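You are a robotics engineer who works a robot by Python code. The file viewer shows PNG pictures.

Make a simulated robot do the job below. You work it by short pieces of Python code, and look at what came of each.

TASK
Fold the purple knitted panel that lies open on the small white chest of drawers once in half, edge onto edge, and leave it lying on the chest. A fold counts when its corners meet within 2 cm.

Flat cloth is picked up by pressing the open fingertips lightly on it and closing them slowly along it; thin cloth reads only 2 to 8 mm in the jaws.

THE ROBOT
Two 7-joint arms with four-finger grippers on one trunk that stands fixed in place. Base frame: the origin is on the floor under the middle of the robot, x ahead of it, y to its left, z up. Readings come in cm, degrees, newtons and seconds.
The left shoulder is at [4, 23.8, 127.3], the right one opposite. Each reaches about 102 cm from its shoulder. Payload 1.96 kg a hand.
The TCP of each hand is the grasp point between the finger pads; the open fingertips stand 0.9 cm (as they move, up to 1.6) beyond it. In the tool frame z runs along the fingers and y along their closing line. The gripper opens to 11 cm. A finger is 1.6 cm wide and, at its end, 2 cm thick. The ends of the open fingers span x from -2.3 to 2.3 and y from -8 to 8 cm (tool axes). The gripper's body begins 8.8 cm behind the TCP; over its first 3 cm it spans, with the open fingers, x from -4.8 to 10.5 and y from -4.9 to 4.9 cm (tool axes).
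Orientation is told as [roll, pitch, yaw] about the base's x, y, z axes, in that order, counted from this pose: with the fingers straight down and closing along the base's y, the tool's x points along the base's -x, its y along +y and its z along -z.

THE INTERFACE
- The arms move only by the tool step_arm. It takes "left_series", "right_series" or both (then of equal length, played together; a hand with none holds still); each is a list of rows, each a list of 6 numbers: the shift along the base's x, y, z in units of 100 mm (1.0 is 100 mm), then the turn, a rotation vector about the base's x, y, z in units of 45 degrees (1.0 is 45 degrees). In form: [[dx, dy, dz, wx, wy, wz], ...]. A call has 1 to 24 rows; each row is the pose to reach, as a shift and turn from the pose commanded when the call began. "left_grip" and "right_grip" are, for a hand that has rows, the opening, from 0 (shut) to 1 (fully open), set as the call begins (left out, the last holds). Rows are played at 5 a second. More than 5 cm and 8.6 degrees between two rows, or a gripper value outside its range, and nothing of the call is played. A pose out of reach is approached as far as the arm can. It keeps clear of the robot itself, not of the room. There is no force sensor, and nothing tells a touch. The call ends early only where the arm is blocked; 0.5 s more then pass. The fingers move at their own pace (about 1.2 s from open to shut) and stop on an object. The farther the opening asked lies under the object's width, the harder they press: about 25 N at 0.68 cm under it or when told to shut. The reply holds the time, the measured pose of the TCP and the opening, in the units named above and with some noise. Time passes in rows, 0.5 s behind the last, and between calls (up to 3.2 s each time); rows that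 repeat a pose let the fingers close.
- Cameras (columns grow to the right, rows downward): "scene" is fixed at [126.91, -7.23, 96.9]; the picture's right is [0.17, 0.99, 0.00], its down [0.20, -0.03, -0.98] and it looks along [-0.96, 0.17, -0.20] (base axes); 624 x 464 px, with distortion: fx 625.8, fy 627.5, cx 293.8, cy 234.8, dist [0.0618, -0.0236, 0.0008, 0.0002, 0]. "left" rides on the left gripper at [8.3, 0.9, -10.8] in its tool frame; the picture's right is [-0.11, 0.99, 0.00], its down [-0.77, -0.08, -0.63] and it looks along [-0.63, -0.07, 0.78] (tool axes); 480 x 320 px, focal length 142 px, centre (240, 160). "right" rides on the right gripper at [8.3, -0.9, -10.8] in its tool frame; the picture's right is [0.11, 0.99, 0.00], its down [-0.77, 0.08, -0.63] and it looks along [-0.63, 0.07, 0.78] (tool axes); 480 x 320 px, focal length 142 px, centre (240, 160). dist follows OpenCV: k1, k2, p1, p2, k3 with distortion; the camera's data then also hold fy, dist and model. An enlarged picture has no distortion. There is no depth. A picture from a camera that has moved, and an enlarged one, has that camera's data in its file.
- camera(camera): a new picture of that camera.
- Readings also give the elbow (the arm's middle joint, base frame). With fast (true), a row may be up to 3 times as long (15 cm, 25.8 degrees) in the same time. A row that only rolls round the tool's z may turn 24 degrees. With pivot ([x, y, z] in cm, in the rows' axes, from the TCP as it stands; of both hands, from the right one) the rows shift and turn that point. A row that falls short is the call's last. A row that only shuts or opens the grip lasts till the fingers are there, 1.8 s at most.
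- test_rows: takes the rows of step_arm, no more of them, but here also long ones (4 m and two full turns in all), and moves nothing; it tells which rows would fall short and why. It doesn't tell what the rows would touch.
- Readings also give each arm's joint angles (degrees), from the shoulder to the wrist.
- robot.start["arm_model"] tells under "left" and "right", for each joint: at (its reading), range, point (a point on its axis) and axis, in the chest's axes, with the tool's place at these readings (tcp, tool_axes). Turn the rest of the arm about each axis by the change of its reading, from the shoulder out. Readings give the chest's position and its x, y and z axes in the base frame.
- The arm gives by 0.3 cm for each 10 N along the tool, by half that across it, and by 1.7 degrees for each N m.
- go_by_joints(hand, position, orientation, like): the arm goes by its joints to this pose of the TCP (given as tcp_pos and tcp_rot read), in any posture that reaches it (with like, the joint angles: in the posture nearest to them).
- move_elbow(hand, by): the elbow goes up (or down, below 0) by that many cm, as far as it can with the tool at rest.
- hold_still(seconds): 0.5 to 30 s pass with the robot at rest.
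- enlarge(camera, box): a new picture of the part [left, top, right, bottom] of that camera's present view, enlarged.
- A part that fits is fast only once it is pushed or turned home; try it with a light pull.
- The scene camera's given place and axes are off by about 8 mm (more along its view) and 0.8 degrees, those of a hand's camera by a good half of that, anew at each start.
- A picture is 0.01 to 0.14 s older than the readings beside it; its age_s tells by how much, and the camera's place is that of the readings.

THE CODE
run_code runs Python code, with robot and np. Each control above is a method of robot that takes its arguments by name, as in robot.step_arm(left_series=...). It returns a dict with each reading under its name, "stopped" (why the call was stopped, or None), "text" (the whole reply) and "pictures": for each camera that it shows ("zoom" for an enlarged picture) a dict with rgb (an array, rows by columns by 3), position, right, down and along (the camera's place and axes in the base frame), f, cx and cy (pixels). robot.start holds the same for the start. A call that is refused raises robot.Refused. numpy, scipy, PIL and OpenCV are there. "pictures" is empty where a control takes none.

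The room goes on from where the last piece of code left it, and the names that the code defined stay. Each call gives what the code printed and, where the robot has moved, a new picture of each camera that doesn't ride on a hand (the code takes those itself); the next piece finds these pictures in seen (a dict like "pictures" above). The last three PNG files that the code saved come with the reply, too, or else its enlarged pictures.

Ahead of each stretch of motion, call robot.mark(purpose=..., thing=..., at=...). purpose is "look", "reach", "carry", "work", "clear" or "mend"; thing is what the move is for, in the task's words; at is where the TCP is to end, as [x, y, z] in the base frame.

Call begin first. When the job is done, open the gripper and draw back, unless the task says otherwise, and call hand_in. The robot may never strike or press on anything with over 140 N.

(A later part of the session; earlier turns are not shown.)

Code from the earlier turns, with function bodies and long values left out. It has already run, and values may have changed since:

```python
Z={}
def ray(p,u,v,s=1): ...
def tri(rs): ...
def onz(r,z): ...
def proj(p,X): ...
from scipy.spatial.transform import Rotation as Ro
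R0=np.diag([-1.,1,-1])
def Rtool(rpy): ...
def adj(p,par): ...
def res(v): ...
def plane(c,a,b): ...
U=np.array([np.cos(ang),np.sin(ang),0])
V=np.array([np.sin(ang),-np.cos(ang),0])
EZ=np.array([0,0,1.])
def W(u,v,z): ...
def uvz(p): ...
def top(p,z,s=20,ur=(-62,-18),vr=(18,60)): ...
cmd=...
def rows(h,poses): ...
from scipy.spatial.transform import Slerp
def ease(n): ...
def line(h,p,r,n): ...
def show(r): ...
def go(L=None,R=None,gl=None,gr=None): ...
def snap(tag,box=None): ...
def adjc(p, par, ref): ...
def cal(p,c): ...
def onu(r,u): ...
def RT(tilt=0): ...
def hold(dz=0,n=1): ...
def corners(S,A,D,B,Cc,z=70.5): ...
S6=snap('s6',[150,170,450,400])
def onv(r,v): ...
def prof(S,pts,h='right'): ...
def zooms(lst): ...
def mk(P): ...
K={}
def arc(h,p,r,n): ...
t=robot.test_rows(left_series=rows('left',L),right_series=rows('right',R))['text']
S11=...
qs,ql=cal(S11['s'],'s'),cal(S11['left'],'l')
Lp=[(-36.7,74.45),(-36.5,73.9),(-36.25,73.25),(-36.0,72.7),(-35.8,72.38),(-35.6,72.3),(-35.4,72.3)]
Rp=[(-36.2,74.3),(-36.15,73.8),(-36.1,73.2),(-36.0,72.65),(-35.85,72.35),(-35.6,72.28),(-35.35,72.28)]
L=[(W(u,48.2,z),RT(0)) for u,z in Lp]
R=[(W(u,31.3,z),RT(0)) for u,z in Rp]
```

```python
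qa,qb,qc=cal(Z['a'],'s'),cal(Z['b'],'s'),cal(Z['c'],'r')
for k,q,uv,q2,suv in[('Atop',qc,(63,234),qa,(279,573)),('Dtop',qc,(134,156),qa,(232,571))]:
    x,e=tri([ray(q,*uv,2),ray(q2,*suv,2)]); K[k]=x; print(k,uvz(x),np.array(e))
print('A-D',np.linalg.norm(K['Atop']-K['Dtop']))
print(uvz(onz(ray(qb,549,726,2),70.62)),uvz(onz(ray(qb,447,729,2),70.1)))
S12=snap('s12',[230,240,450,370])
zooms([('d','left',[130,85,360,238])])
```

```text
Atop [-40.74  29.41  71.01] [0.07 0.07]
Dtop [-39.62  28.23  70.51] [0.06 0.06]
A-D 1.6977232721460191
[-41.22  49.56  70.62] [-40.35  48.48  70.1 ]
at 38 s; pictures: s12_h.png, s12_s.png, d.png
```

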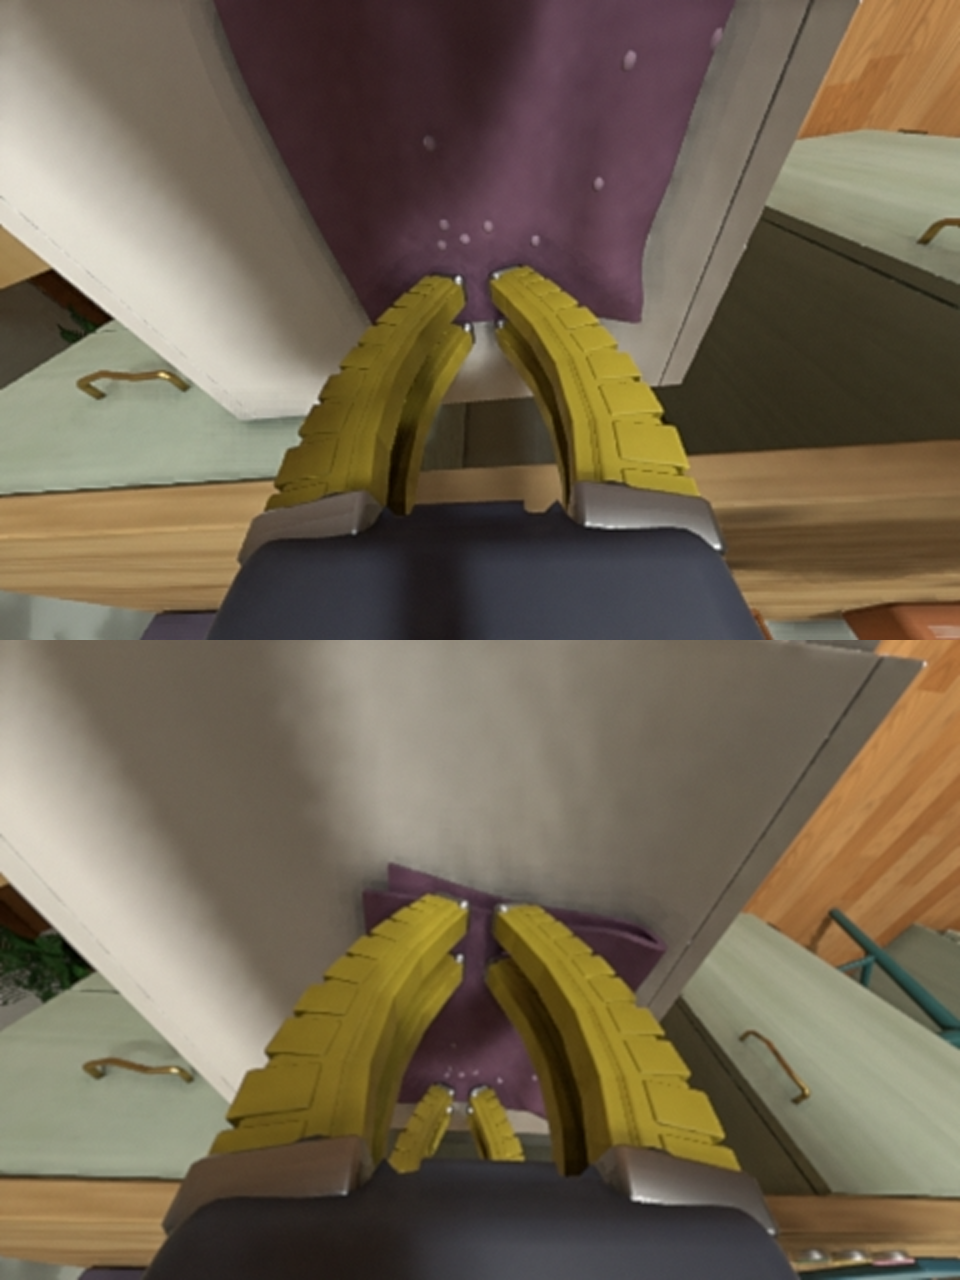

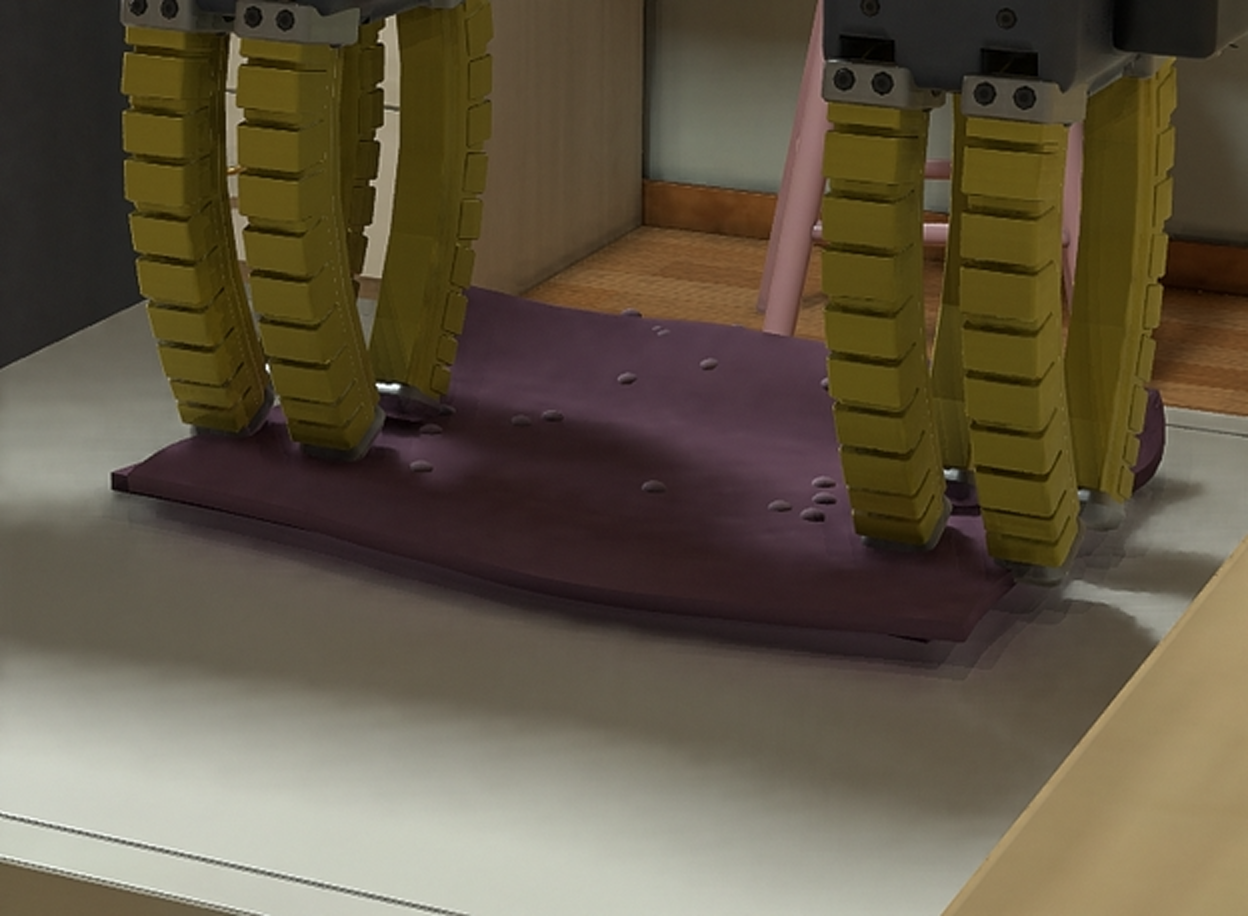

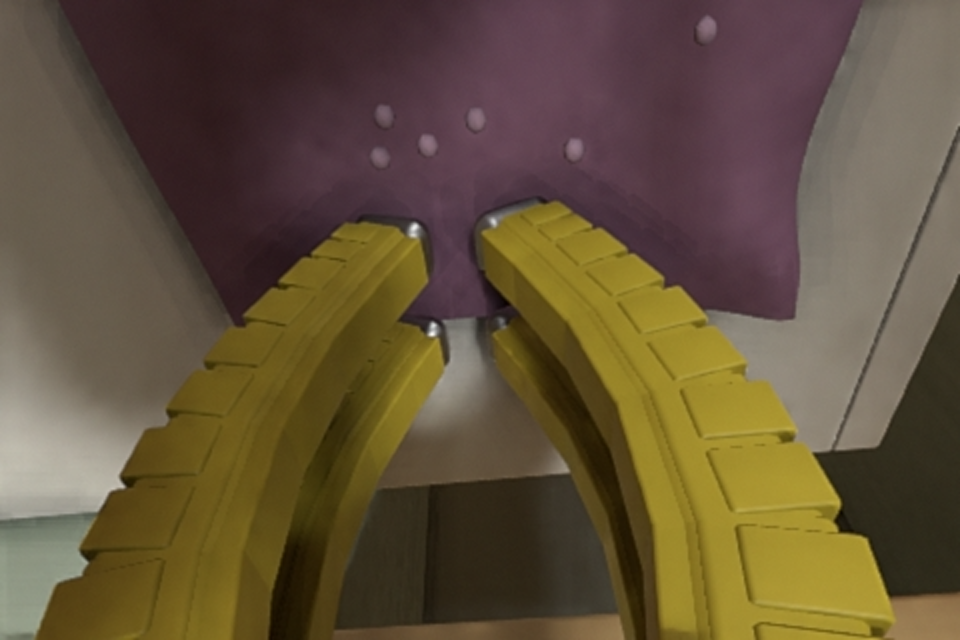

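```python
robot.mark(purpose='mend',thing='near corners of the purple knitted panel',at=list(map(float,W(-34.7,27.9,72.0))))
L=line('left',W(-35.4,48.6,77.5),RT(0),4);R=line('right',W(-35.3,31.0,73.9),RT(0),4)
r=go(L,R)
zooms([('a','scene',[235,270,315,330]),('b','scene',[365,290,445,350]),('c','right',[170,85,340,198])])
```

```text
left uvz [-35.15  48.55  77.49] cmd [-35.4  48.6  77.5] rot [-0.1, -0.1, 52.0] w 1.26
right uvz [-35.3   30.92  73.9 ] cmd [-35.3  31.   73.9] rot [-0.3, 0.1, 52.3] w 1.18
t 39.4 stopped None
at 39 s; pictures: scene, a.png, b.png, c.png
```

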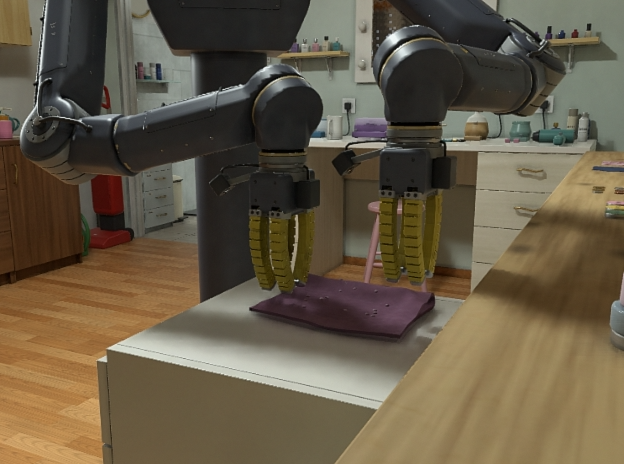

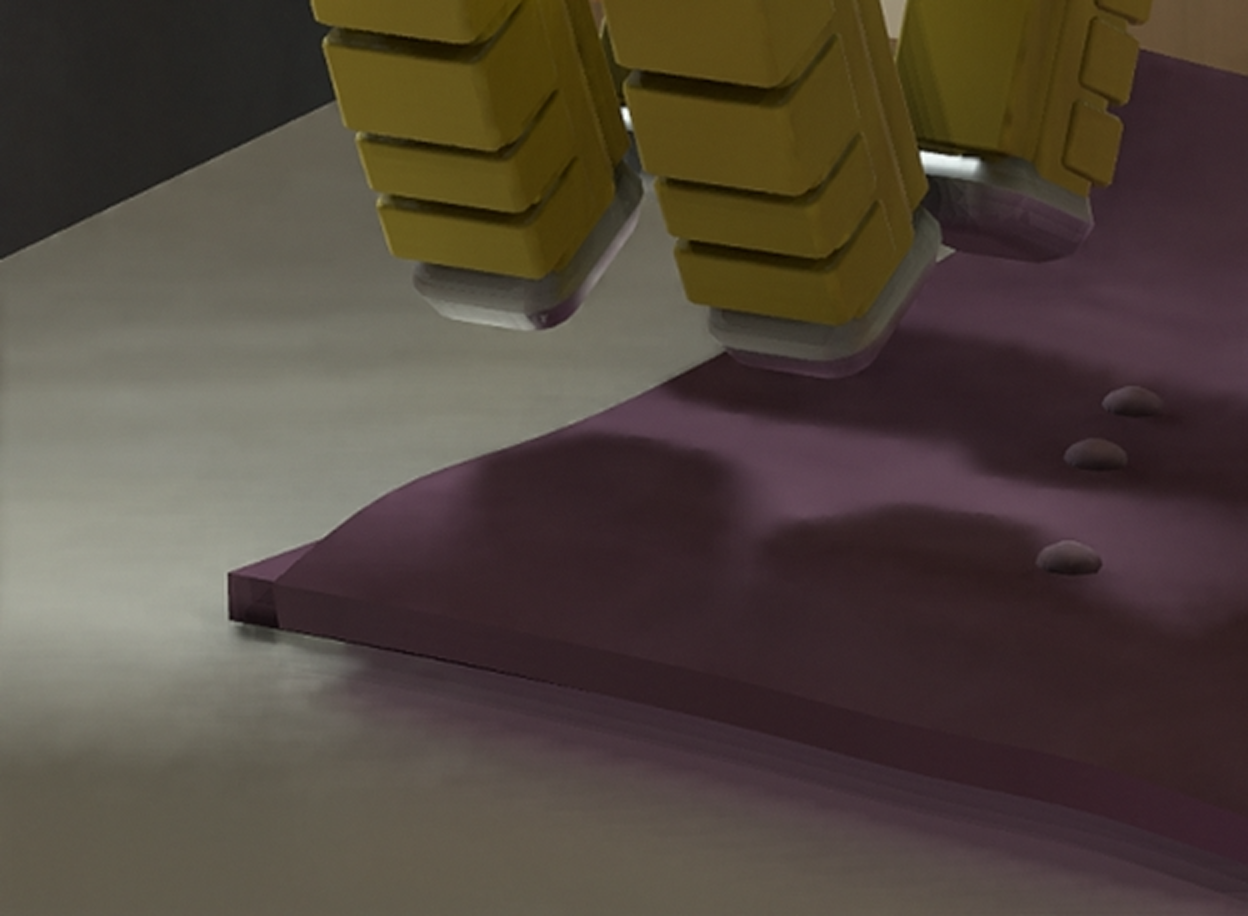

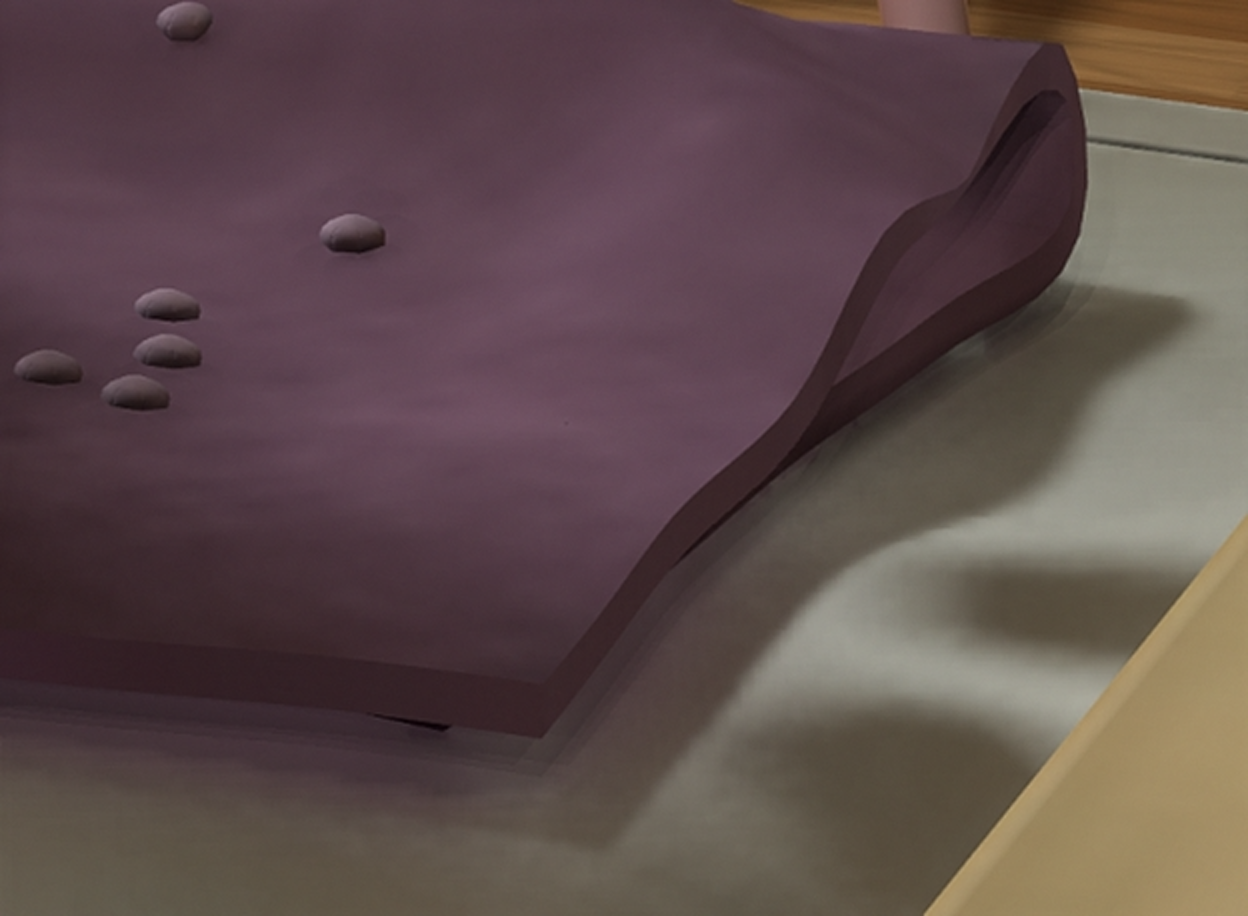

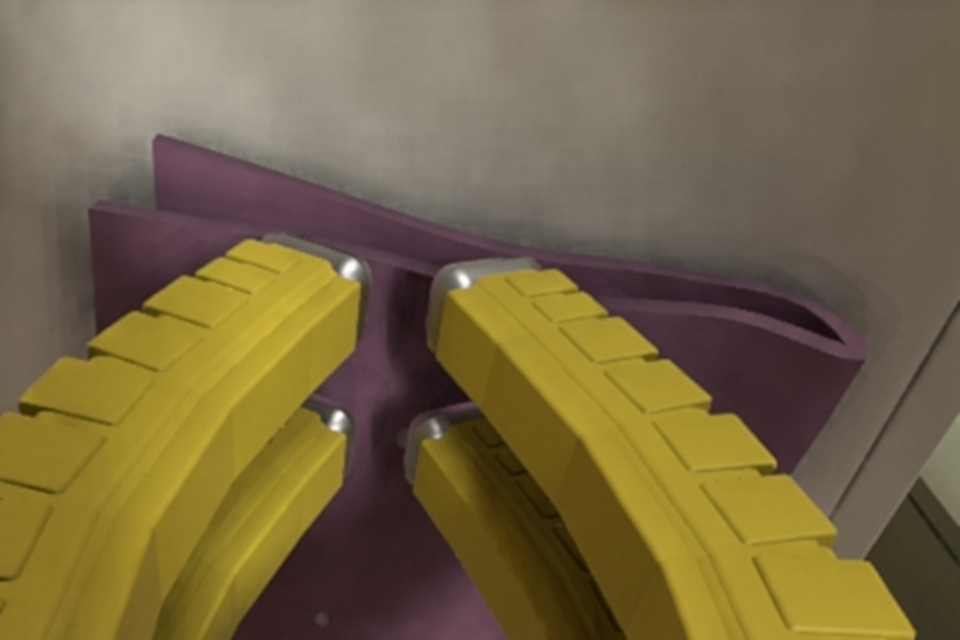

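```python
qa,qb,qc=cal(Z['a'],'s'),cal(Z['b'],'s'),cal(Z['c'],'r')
for k,q,uv,q2,suv in[('Atop',qc,(89,210),qa,(273,582)),('Dtop',qc,(152,141),qa,(228,573))]:
    x,e=tri([ray(q,*uv,2),ray(q2,*suv,2)]); K[k]=x; print(k,uvz(x),np.array(e))
print('A-D',np.linalg.norm(K['Atop']-K['Dtop']))
print('B,C',uvz(onz(ray(qb,543,737,2),70.62)),uvz(onz(ray(qb,443,731,2),70.1)))
print('lower edge',[uvz(onz(ray(qc,*uv,2),70.5)) for uv in[(152,141),(220,165),(300,191),(400,225),(480,250),(600,272),(700,287)]])
print('upper edge',[uvz(onz(ray(qc,*uv,2),71.05)) for uv in[(160,218),(240,232),(380,263),(430,277),(620,310),(700,315)]])
print('left loop',[uvz(onv(ray(qb,*uv,2),49.7)) for uv in[(905,212),(965,183),(1045,43),(1087,180),(1062,272)]])
```

```text
Atop [-40.93  29.42  70.98] [0.03 0.03]
Dtop [-39.8   28.25  70.54] [0.02 0.02]
A-D 1.6878782799602086
B,C [-41.46  49.59  70.62] [-40.4   48.46  70.1 ]
lower edge [array([-39.8 ,  28.28,  70.5 ]), array([-38.63,  28.6 ,  70.5 ]), array([-37.2 ,  28.95,  70.5 ]), array([-35.32,  29.44,  70.5 ]), array([-33.75,  29.8 ,  70.5 ]), array([-31.34,  30.05,  70.5 ]), array([-29.29,  30.19,  70.5 ])]
upper edge [array([-39.64,  29.45,  71.05]), array([-38.22,  29.59,  71.05]), array([-35.64,  29.97,  71.05]), array([-34.68,  30.17,  71.05]), array([-30.93,  30.54,  71.05]), array([-29.35,  30.5 ,  71.05])]
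left loop [array([-32.49,  49.7 ,  72.15]), array([-30.67,  49.7 ,  71.88]), array([-28.28,  49.7 ,  72.45]), array([-26.65,  49.7 ,  70.74]), array([-27.36,  49.7 ,  70.1 ])]
at 39 s; pictures: none, as the robot has not moved
```

```python
def RP(phi,tilt):
    e=U*np.cos(np.radians(phi))+V*np.sin(np.radians(phi))
    return Ro.from_rotvec(np.cross(EZ,e)*np.radians(tilt))*Ro.from_euler('z',53.3-phi,degrees=True)
R=arc('right',W(-34.62,27.9,73.1),RP(18,-2.8),7)
t=robot.test_rows(right_series=rows('right',R+[(W(-34.62,27.9,72),RP(18,-2.8))]))['text'];print(t)
if t.startswith('every row'):
    r=go(None,R,None,0.49)
    zooms([('a','scene',[215,265,315,339]),('c','right',[160,95,330,208])])
    qa,qc=cal(Z['a'],'s'),cal(Z['c'],'r')
```

```text
every row is in reach
left uvz [-35.14  48.57  77.46] cmd [-35.4  48.6  77.5] rot [0.0, -0.1, 52.0] w 1.26
right uvz [-34.63  28.    73.21] cmd [-34.62  27.9   73.1 ] rot [2.5, 0.1, 35.3] w 5.56
t 41.3 stopped None
at 41 s; pictures: scene, a.png, c.png
```

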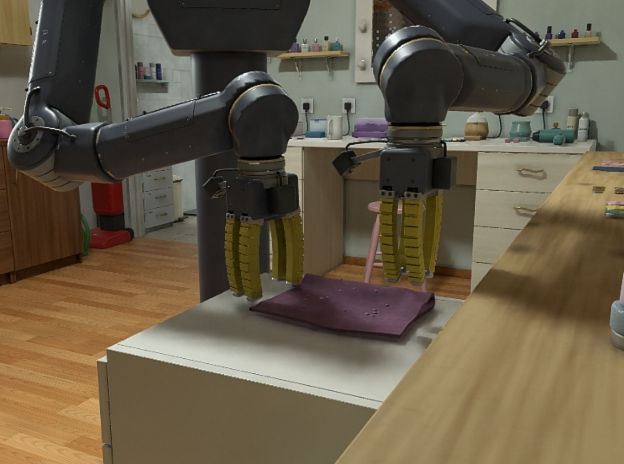

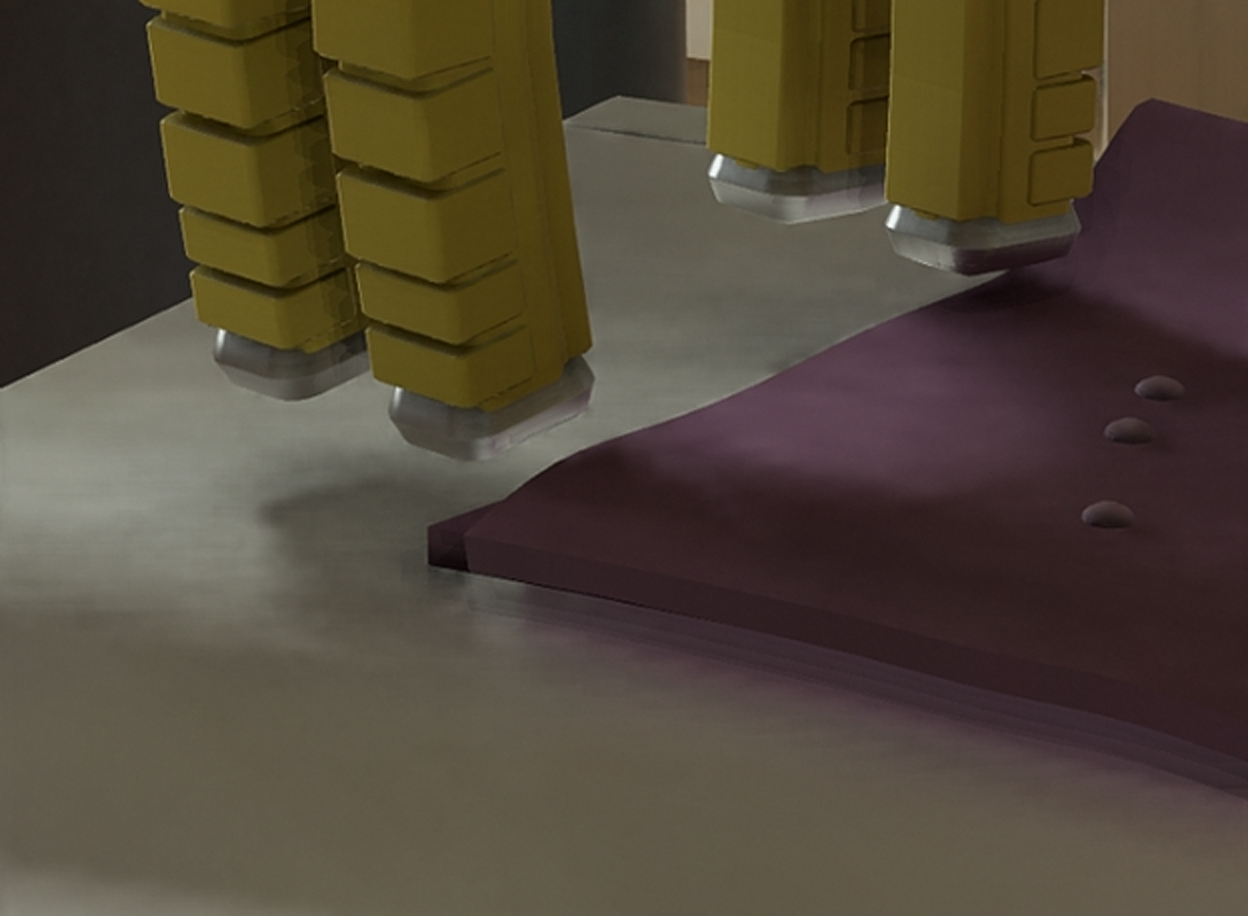

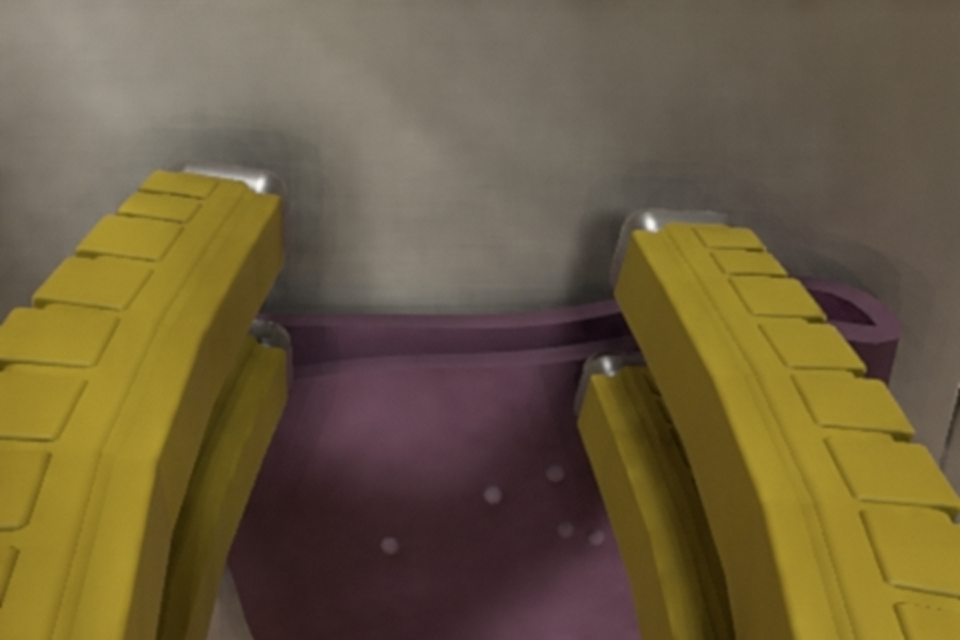

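```python
for uv,z in[((478,461),71.42),((590,408),71.55),((962,274),71.85),((1068,250),71.8)]: print(uvz(onz(ray(qa,*uv,2),z)))
T=cmd['right'][1].as_matrix()@R0; p=cmd['right'][0]
for x,y,z in[(-2.1,-4.4,1.55),(-2.1,-2.85,1.4),(-2.1,2.85,1.4),(-2.1,4.4,1.55)]:
    X=p+T@np.array([x,y,z]); print(uvz(X),proj(qa,X)*2+.5)
```

```text
[-39.94  28.95  71.42]
[-38.15  29.28  71.55]
[-32.75  30.99  71.85]
[-31.21  31.55  71.8 ]
[-39.38  28.56  71.34] [474.3 448.8]
[-37.91  29.04  71.56] [581.77 397.89]
[-32.5   30.8   71.84] [957.82 266.87]
[-31.02  31.28  71.77] [1054.98  245.6 ]
at 41 s; pictures: none, as the robot has not moved
```

```python
R=line('right',W(-34.6,27.8,71.93),RP(18,-2.8),4)
r=go(None,R)
zooms([('a','scene',[215,265,315,339]),('c','right',[160,95,330,208])])
```

```text
left uvz [-35.15  48.56  77.47] cmd [-35.4  48.6  77.5] rot [0.0, -0.1, 52.0] w 1.26
right uvz [-34.64  27.88  72.1 ] cmd [-34.6   27.8   71.93] rot [2.8, 0.0, 35.3] w 5.43
t 42.6 stopped None
at 43 s; pictures: scene, a.png, c.png
```

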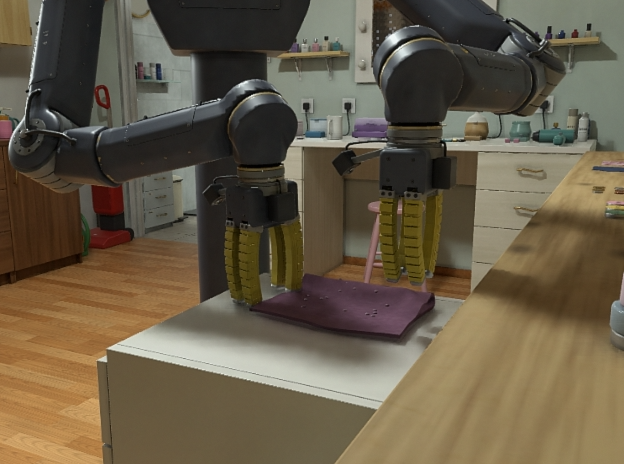

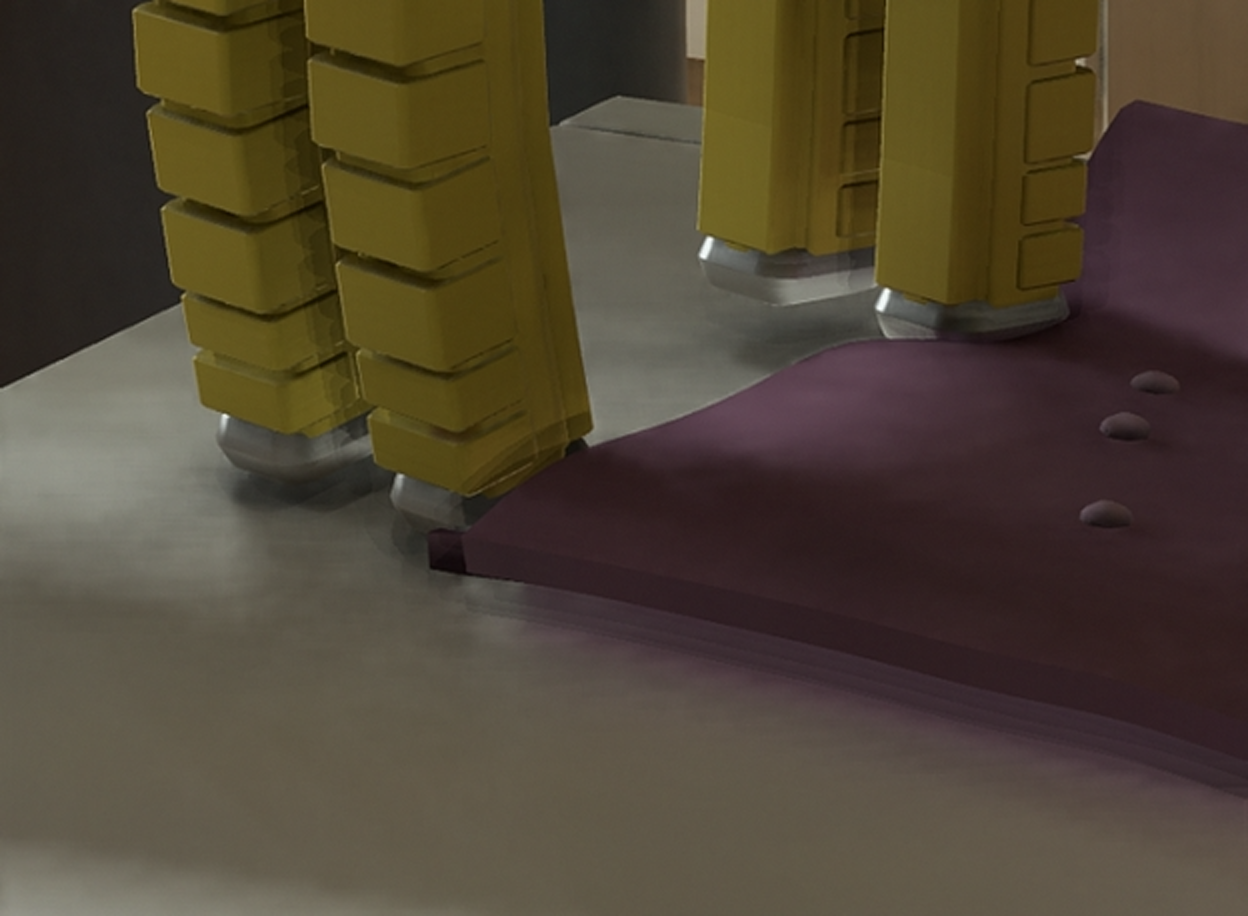

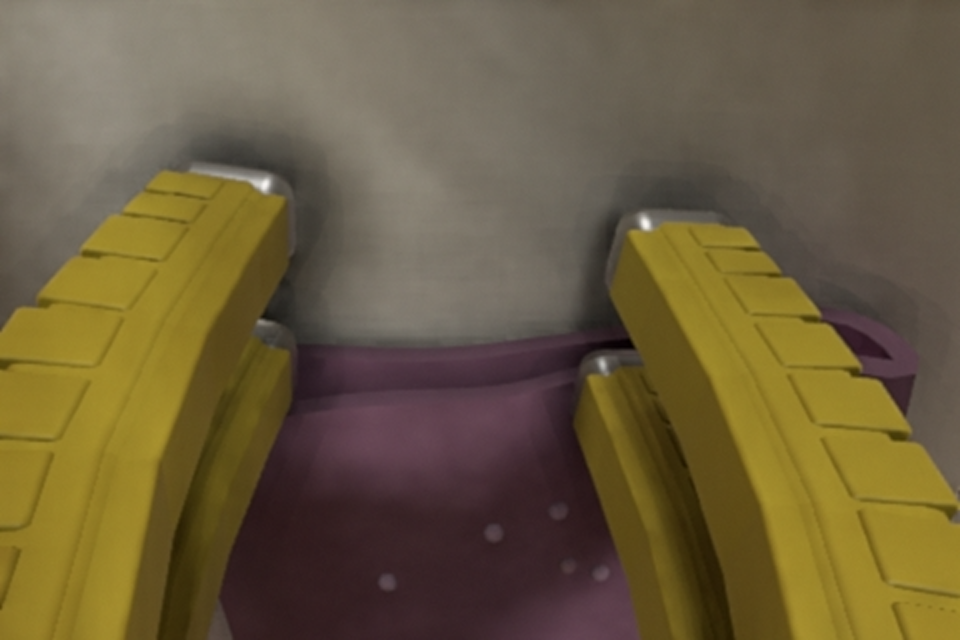

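```python
R=line('right',W(-34.6,27.8,71.95),RP(15.5,-2.7),2)
r=go(None,R,None,0.555)
zooms([('a','scene',[215,265,315,339]),('b','scene',[365,290,445,350]),('c','right',[160,95,330,208])])
```

```text
left uvz [-35.15  48.56  77.47] cmd [-35.4  48.6  77.5] rot [0.0, -0.1, 52.0] w 1.26
right uvz [-34.48  27.91  72.03] cmd [-34.6   27.8   71.95] rot [2.7, -0.2, 37.8] w 6.19
t 43.5 stopped None
at 44 s; pictures: scene, a.png, b.png, c.png
```

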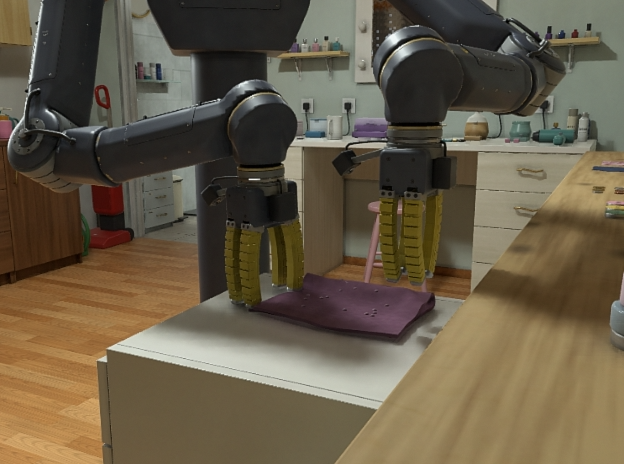

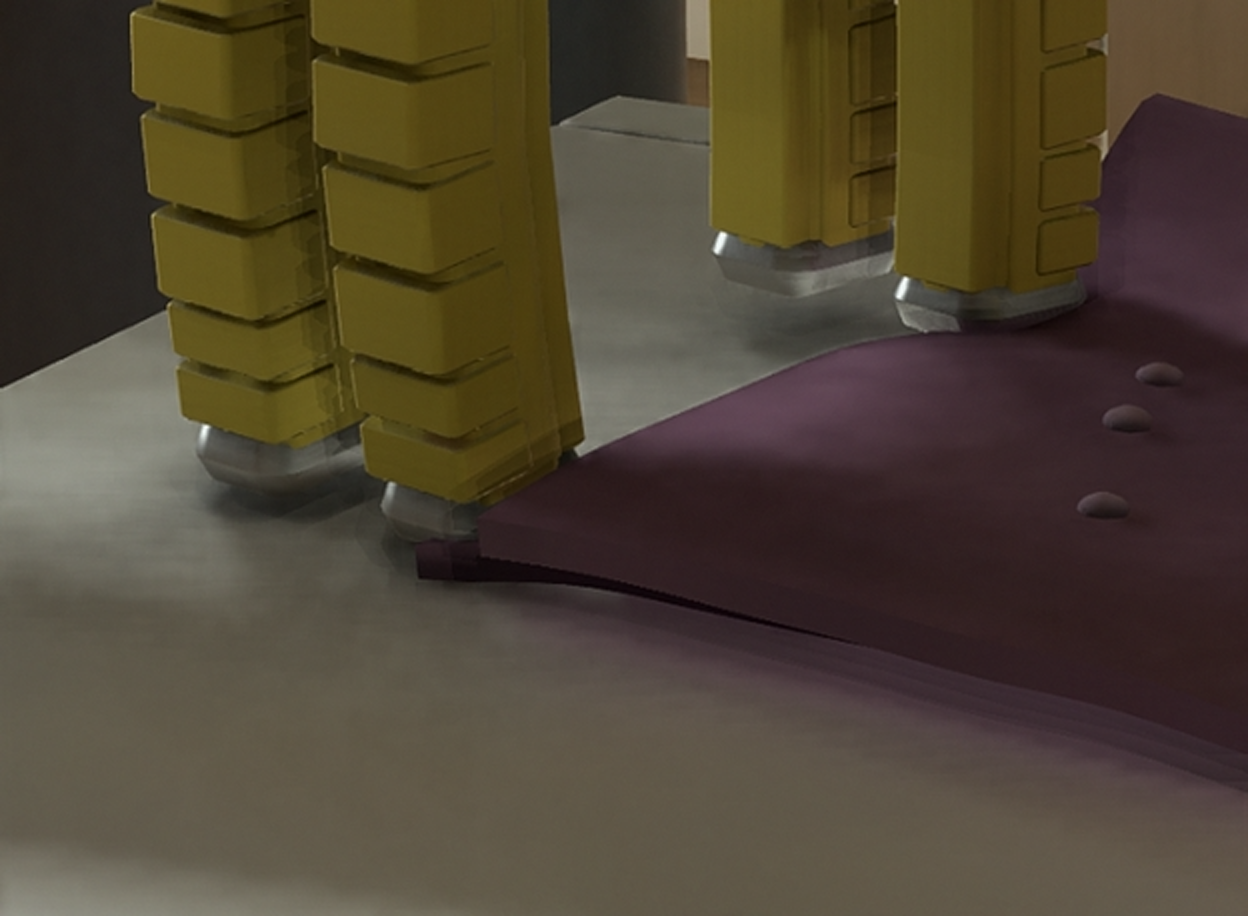

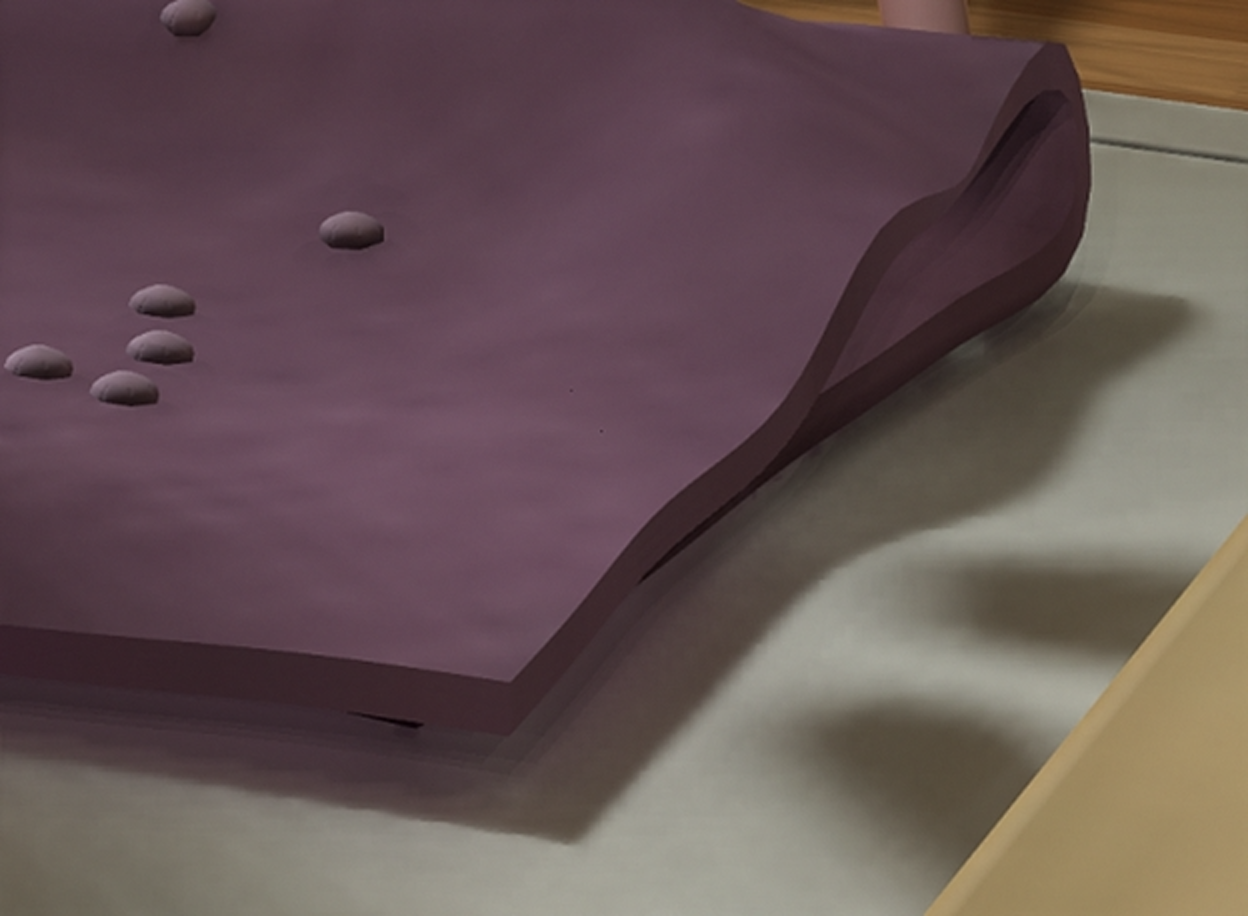

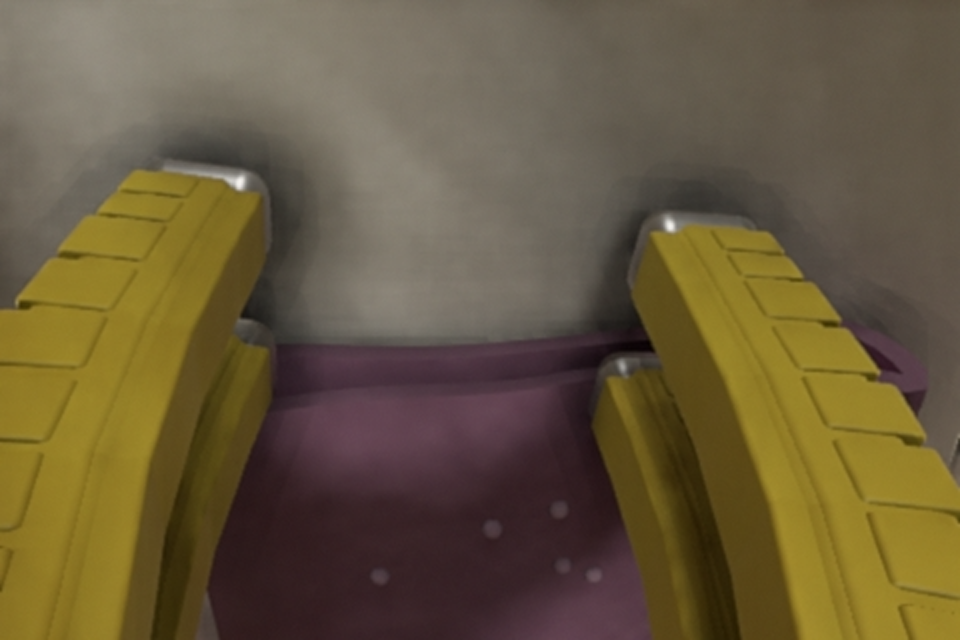

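```python
qa,qb=cal(Z['a'],'s'),cal(Z['b'],'s')
print('A',uvz(onz(ray(qa,479,518,2),71.05)),'Dbot',uvz(onz(ray(qa,418,578,2),70.05)))
print('B,C',uvz(onz(ray(qb,510,735,2),70.62)),uvz(onz(ray(qb,418,727,2),70.1)))
R=line('right',W(-34.6,27.8,71.95),RP(13.5,-2.6),2)
r=go(None,R,None,0.62)
zooms([('a','scene',[215,265,315,339]),('b','scene',[365,290,445,350]),('c','scene',[230,240,450,370])])
```

```text
A [-40.61  29.37  71.05] Dbot [-40.08  28.27  70.05]
B,C [-41.54  49.36  70.62] [-40.41  48.26  70.1 ]
left uvz [-35.15  48.56  77.47] cmd [-35.4  48.6  77.5] rot [0.0, -0.1, 52.0] w 1.26
right uvz [-34.53  27.91  72.  ] cmd [-34.6   27.8   71.95] rot [2.6, -0.1, 39.7] w 6.88
t 44.4 stopped None
at 44 s; pictures: scene, a.png, b.png, c.png
```

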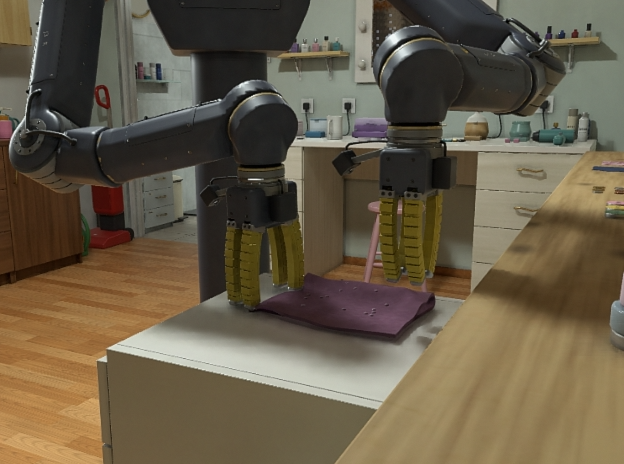

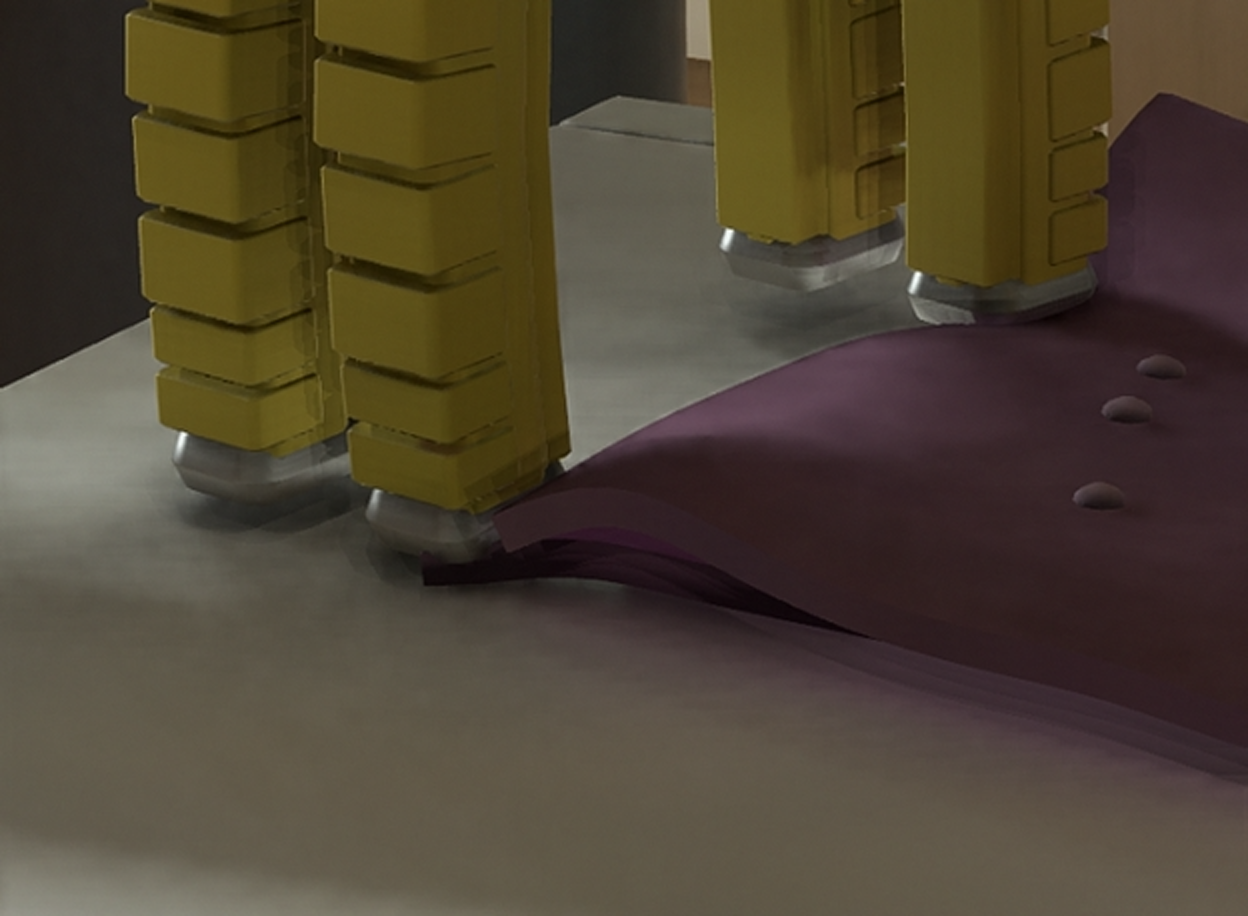

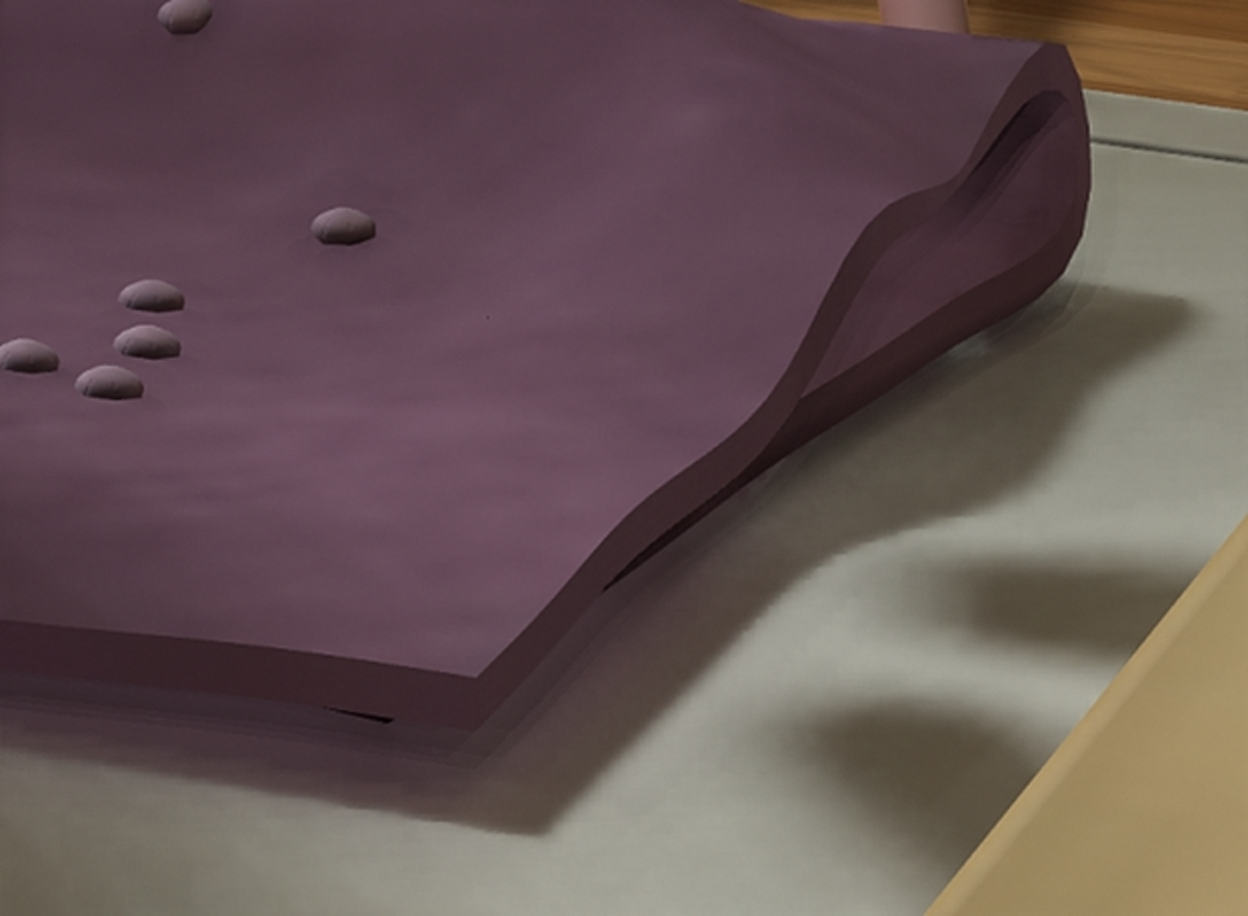

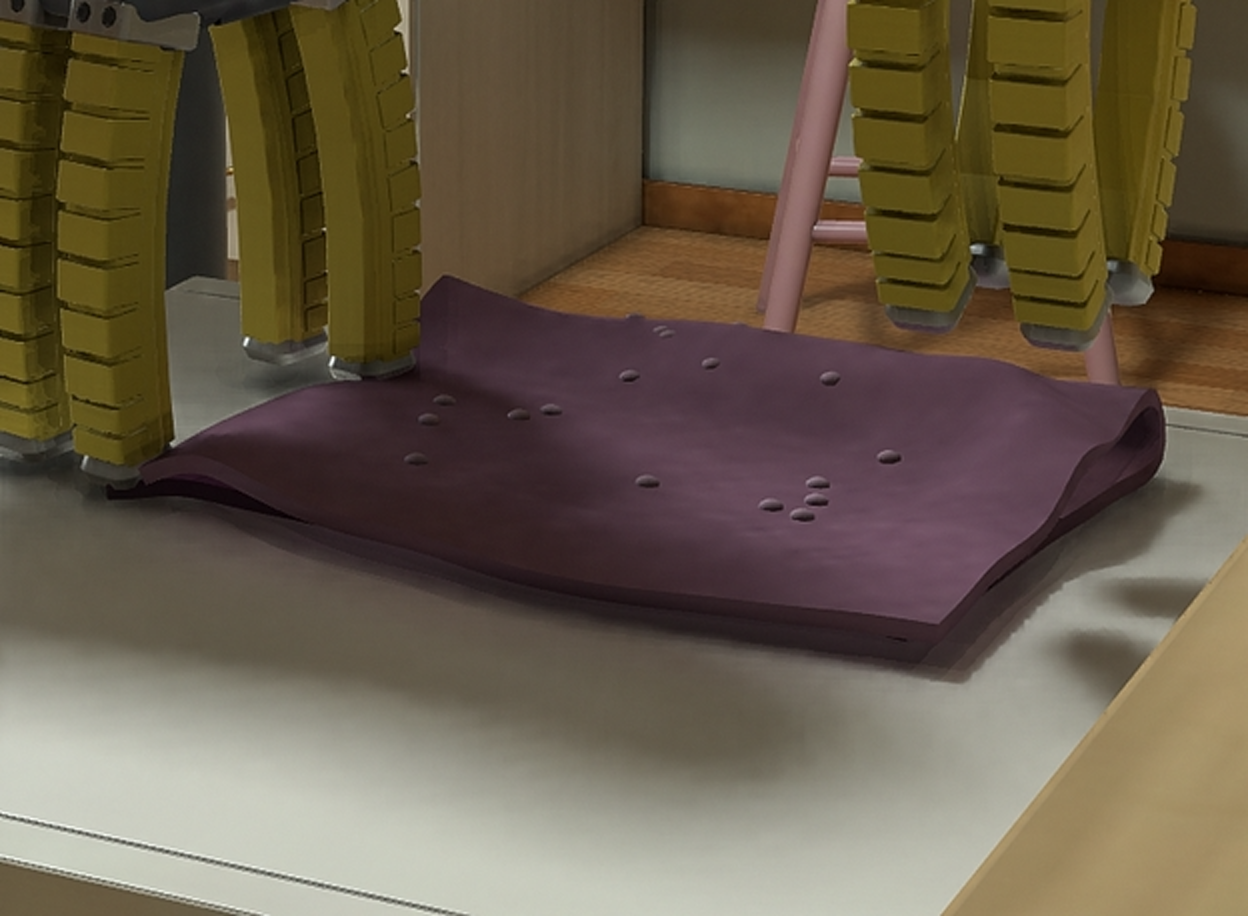

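```python
qa,qb=cal(Z['a'],'s'),cal(Z['b'],'s')
print('A',uvz(onz(ray(qa,493,516,2),71.05)),'Dbot',uvz(onz(ray(qa,424,585,2),70.0)))
print('B,C',uvz(onz(ray(qb,474,730,2),70.62)),uvz(onz(ray(qb,388,724,2),70.1)))
zooms([('c','right',[160,110,340,230]),('d','left',[100,0,400,200])])
```

```text
A [-40.49  29.47  71.05] Dbot [-40.13  28.37  70.  ]
B,C [-41.56  49.09  70.62] [-40.46  48.04  70.1 ]
at 44 s; pictures: c.png, d.png
```

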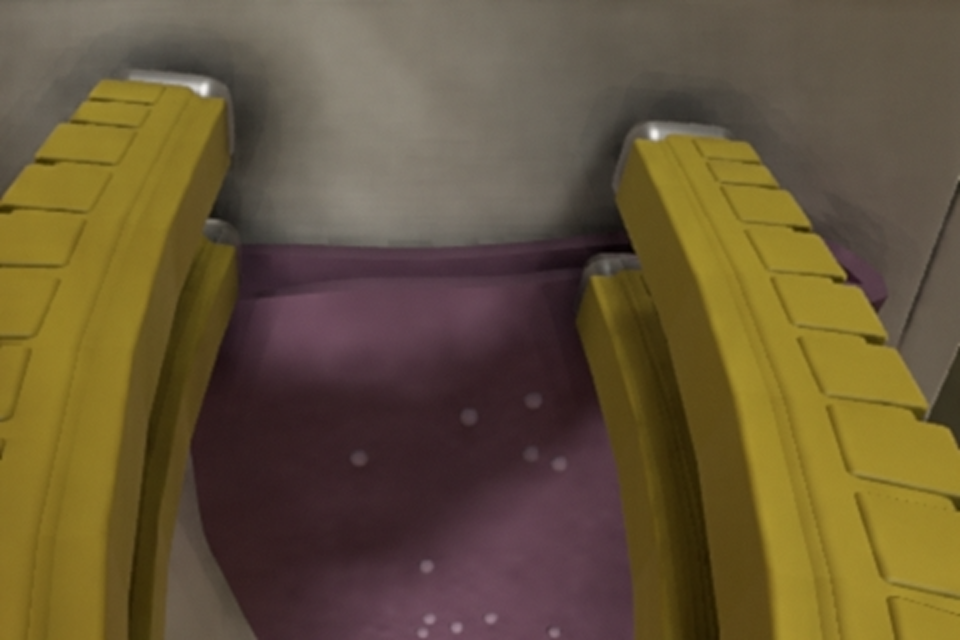

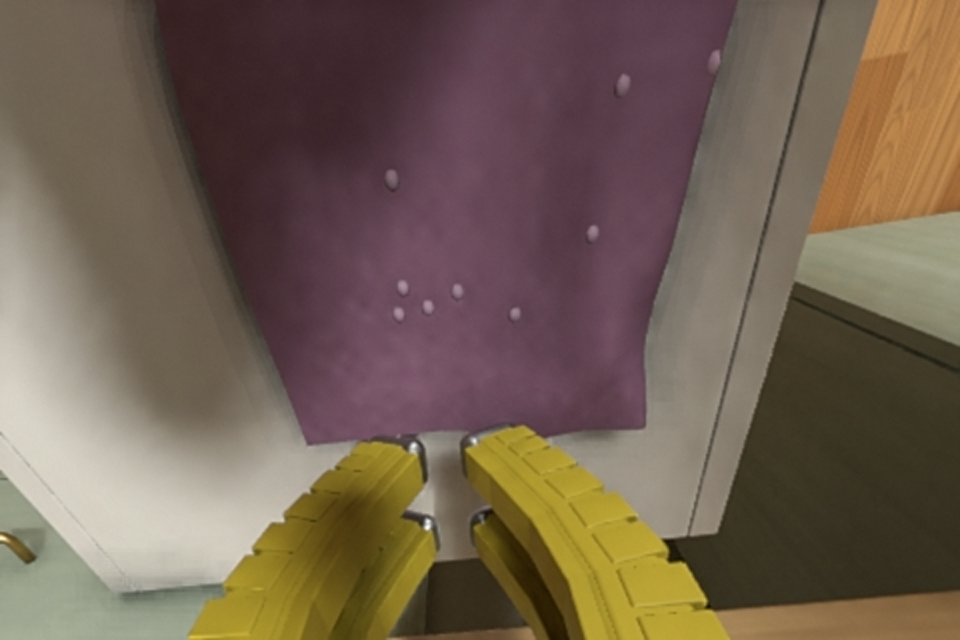

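```python
robot.mark(purpose='clear',thing='purple knitted panel',at=list(map(float,W(-34.6,27.8,76))))
R=line('right',W(-34.6,27.8,76.0),RP(13.5,0),5)
r=go(None,R)
zooms([('a','scene',[235,270,315,330]),('b','scene',[365,290,445,350]),('c','right',[150,95,330,215])])
```

```text
left uvz [-35.15  48.57  77.47] cmd [-35.4  48.6  77.5] rot [0.0, -0.1, 52.0] w 1.26
right uvz [-34.45  27.91  76.1 ] cmd [-34.6  27.8  76. ] rot [0.2, 0.1, 39.9] w 6.93
t 45.8 stopped None
at 46 s; pictures: scene, a.png, b.png, c.png
```

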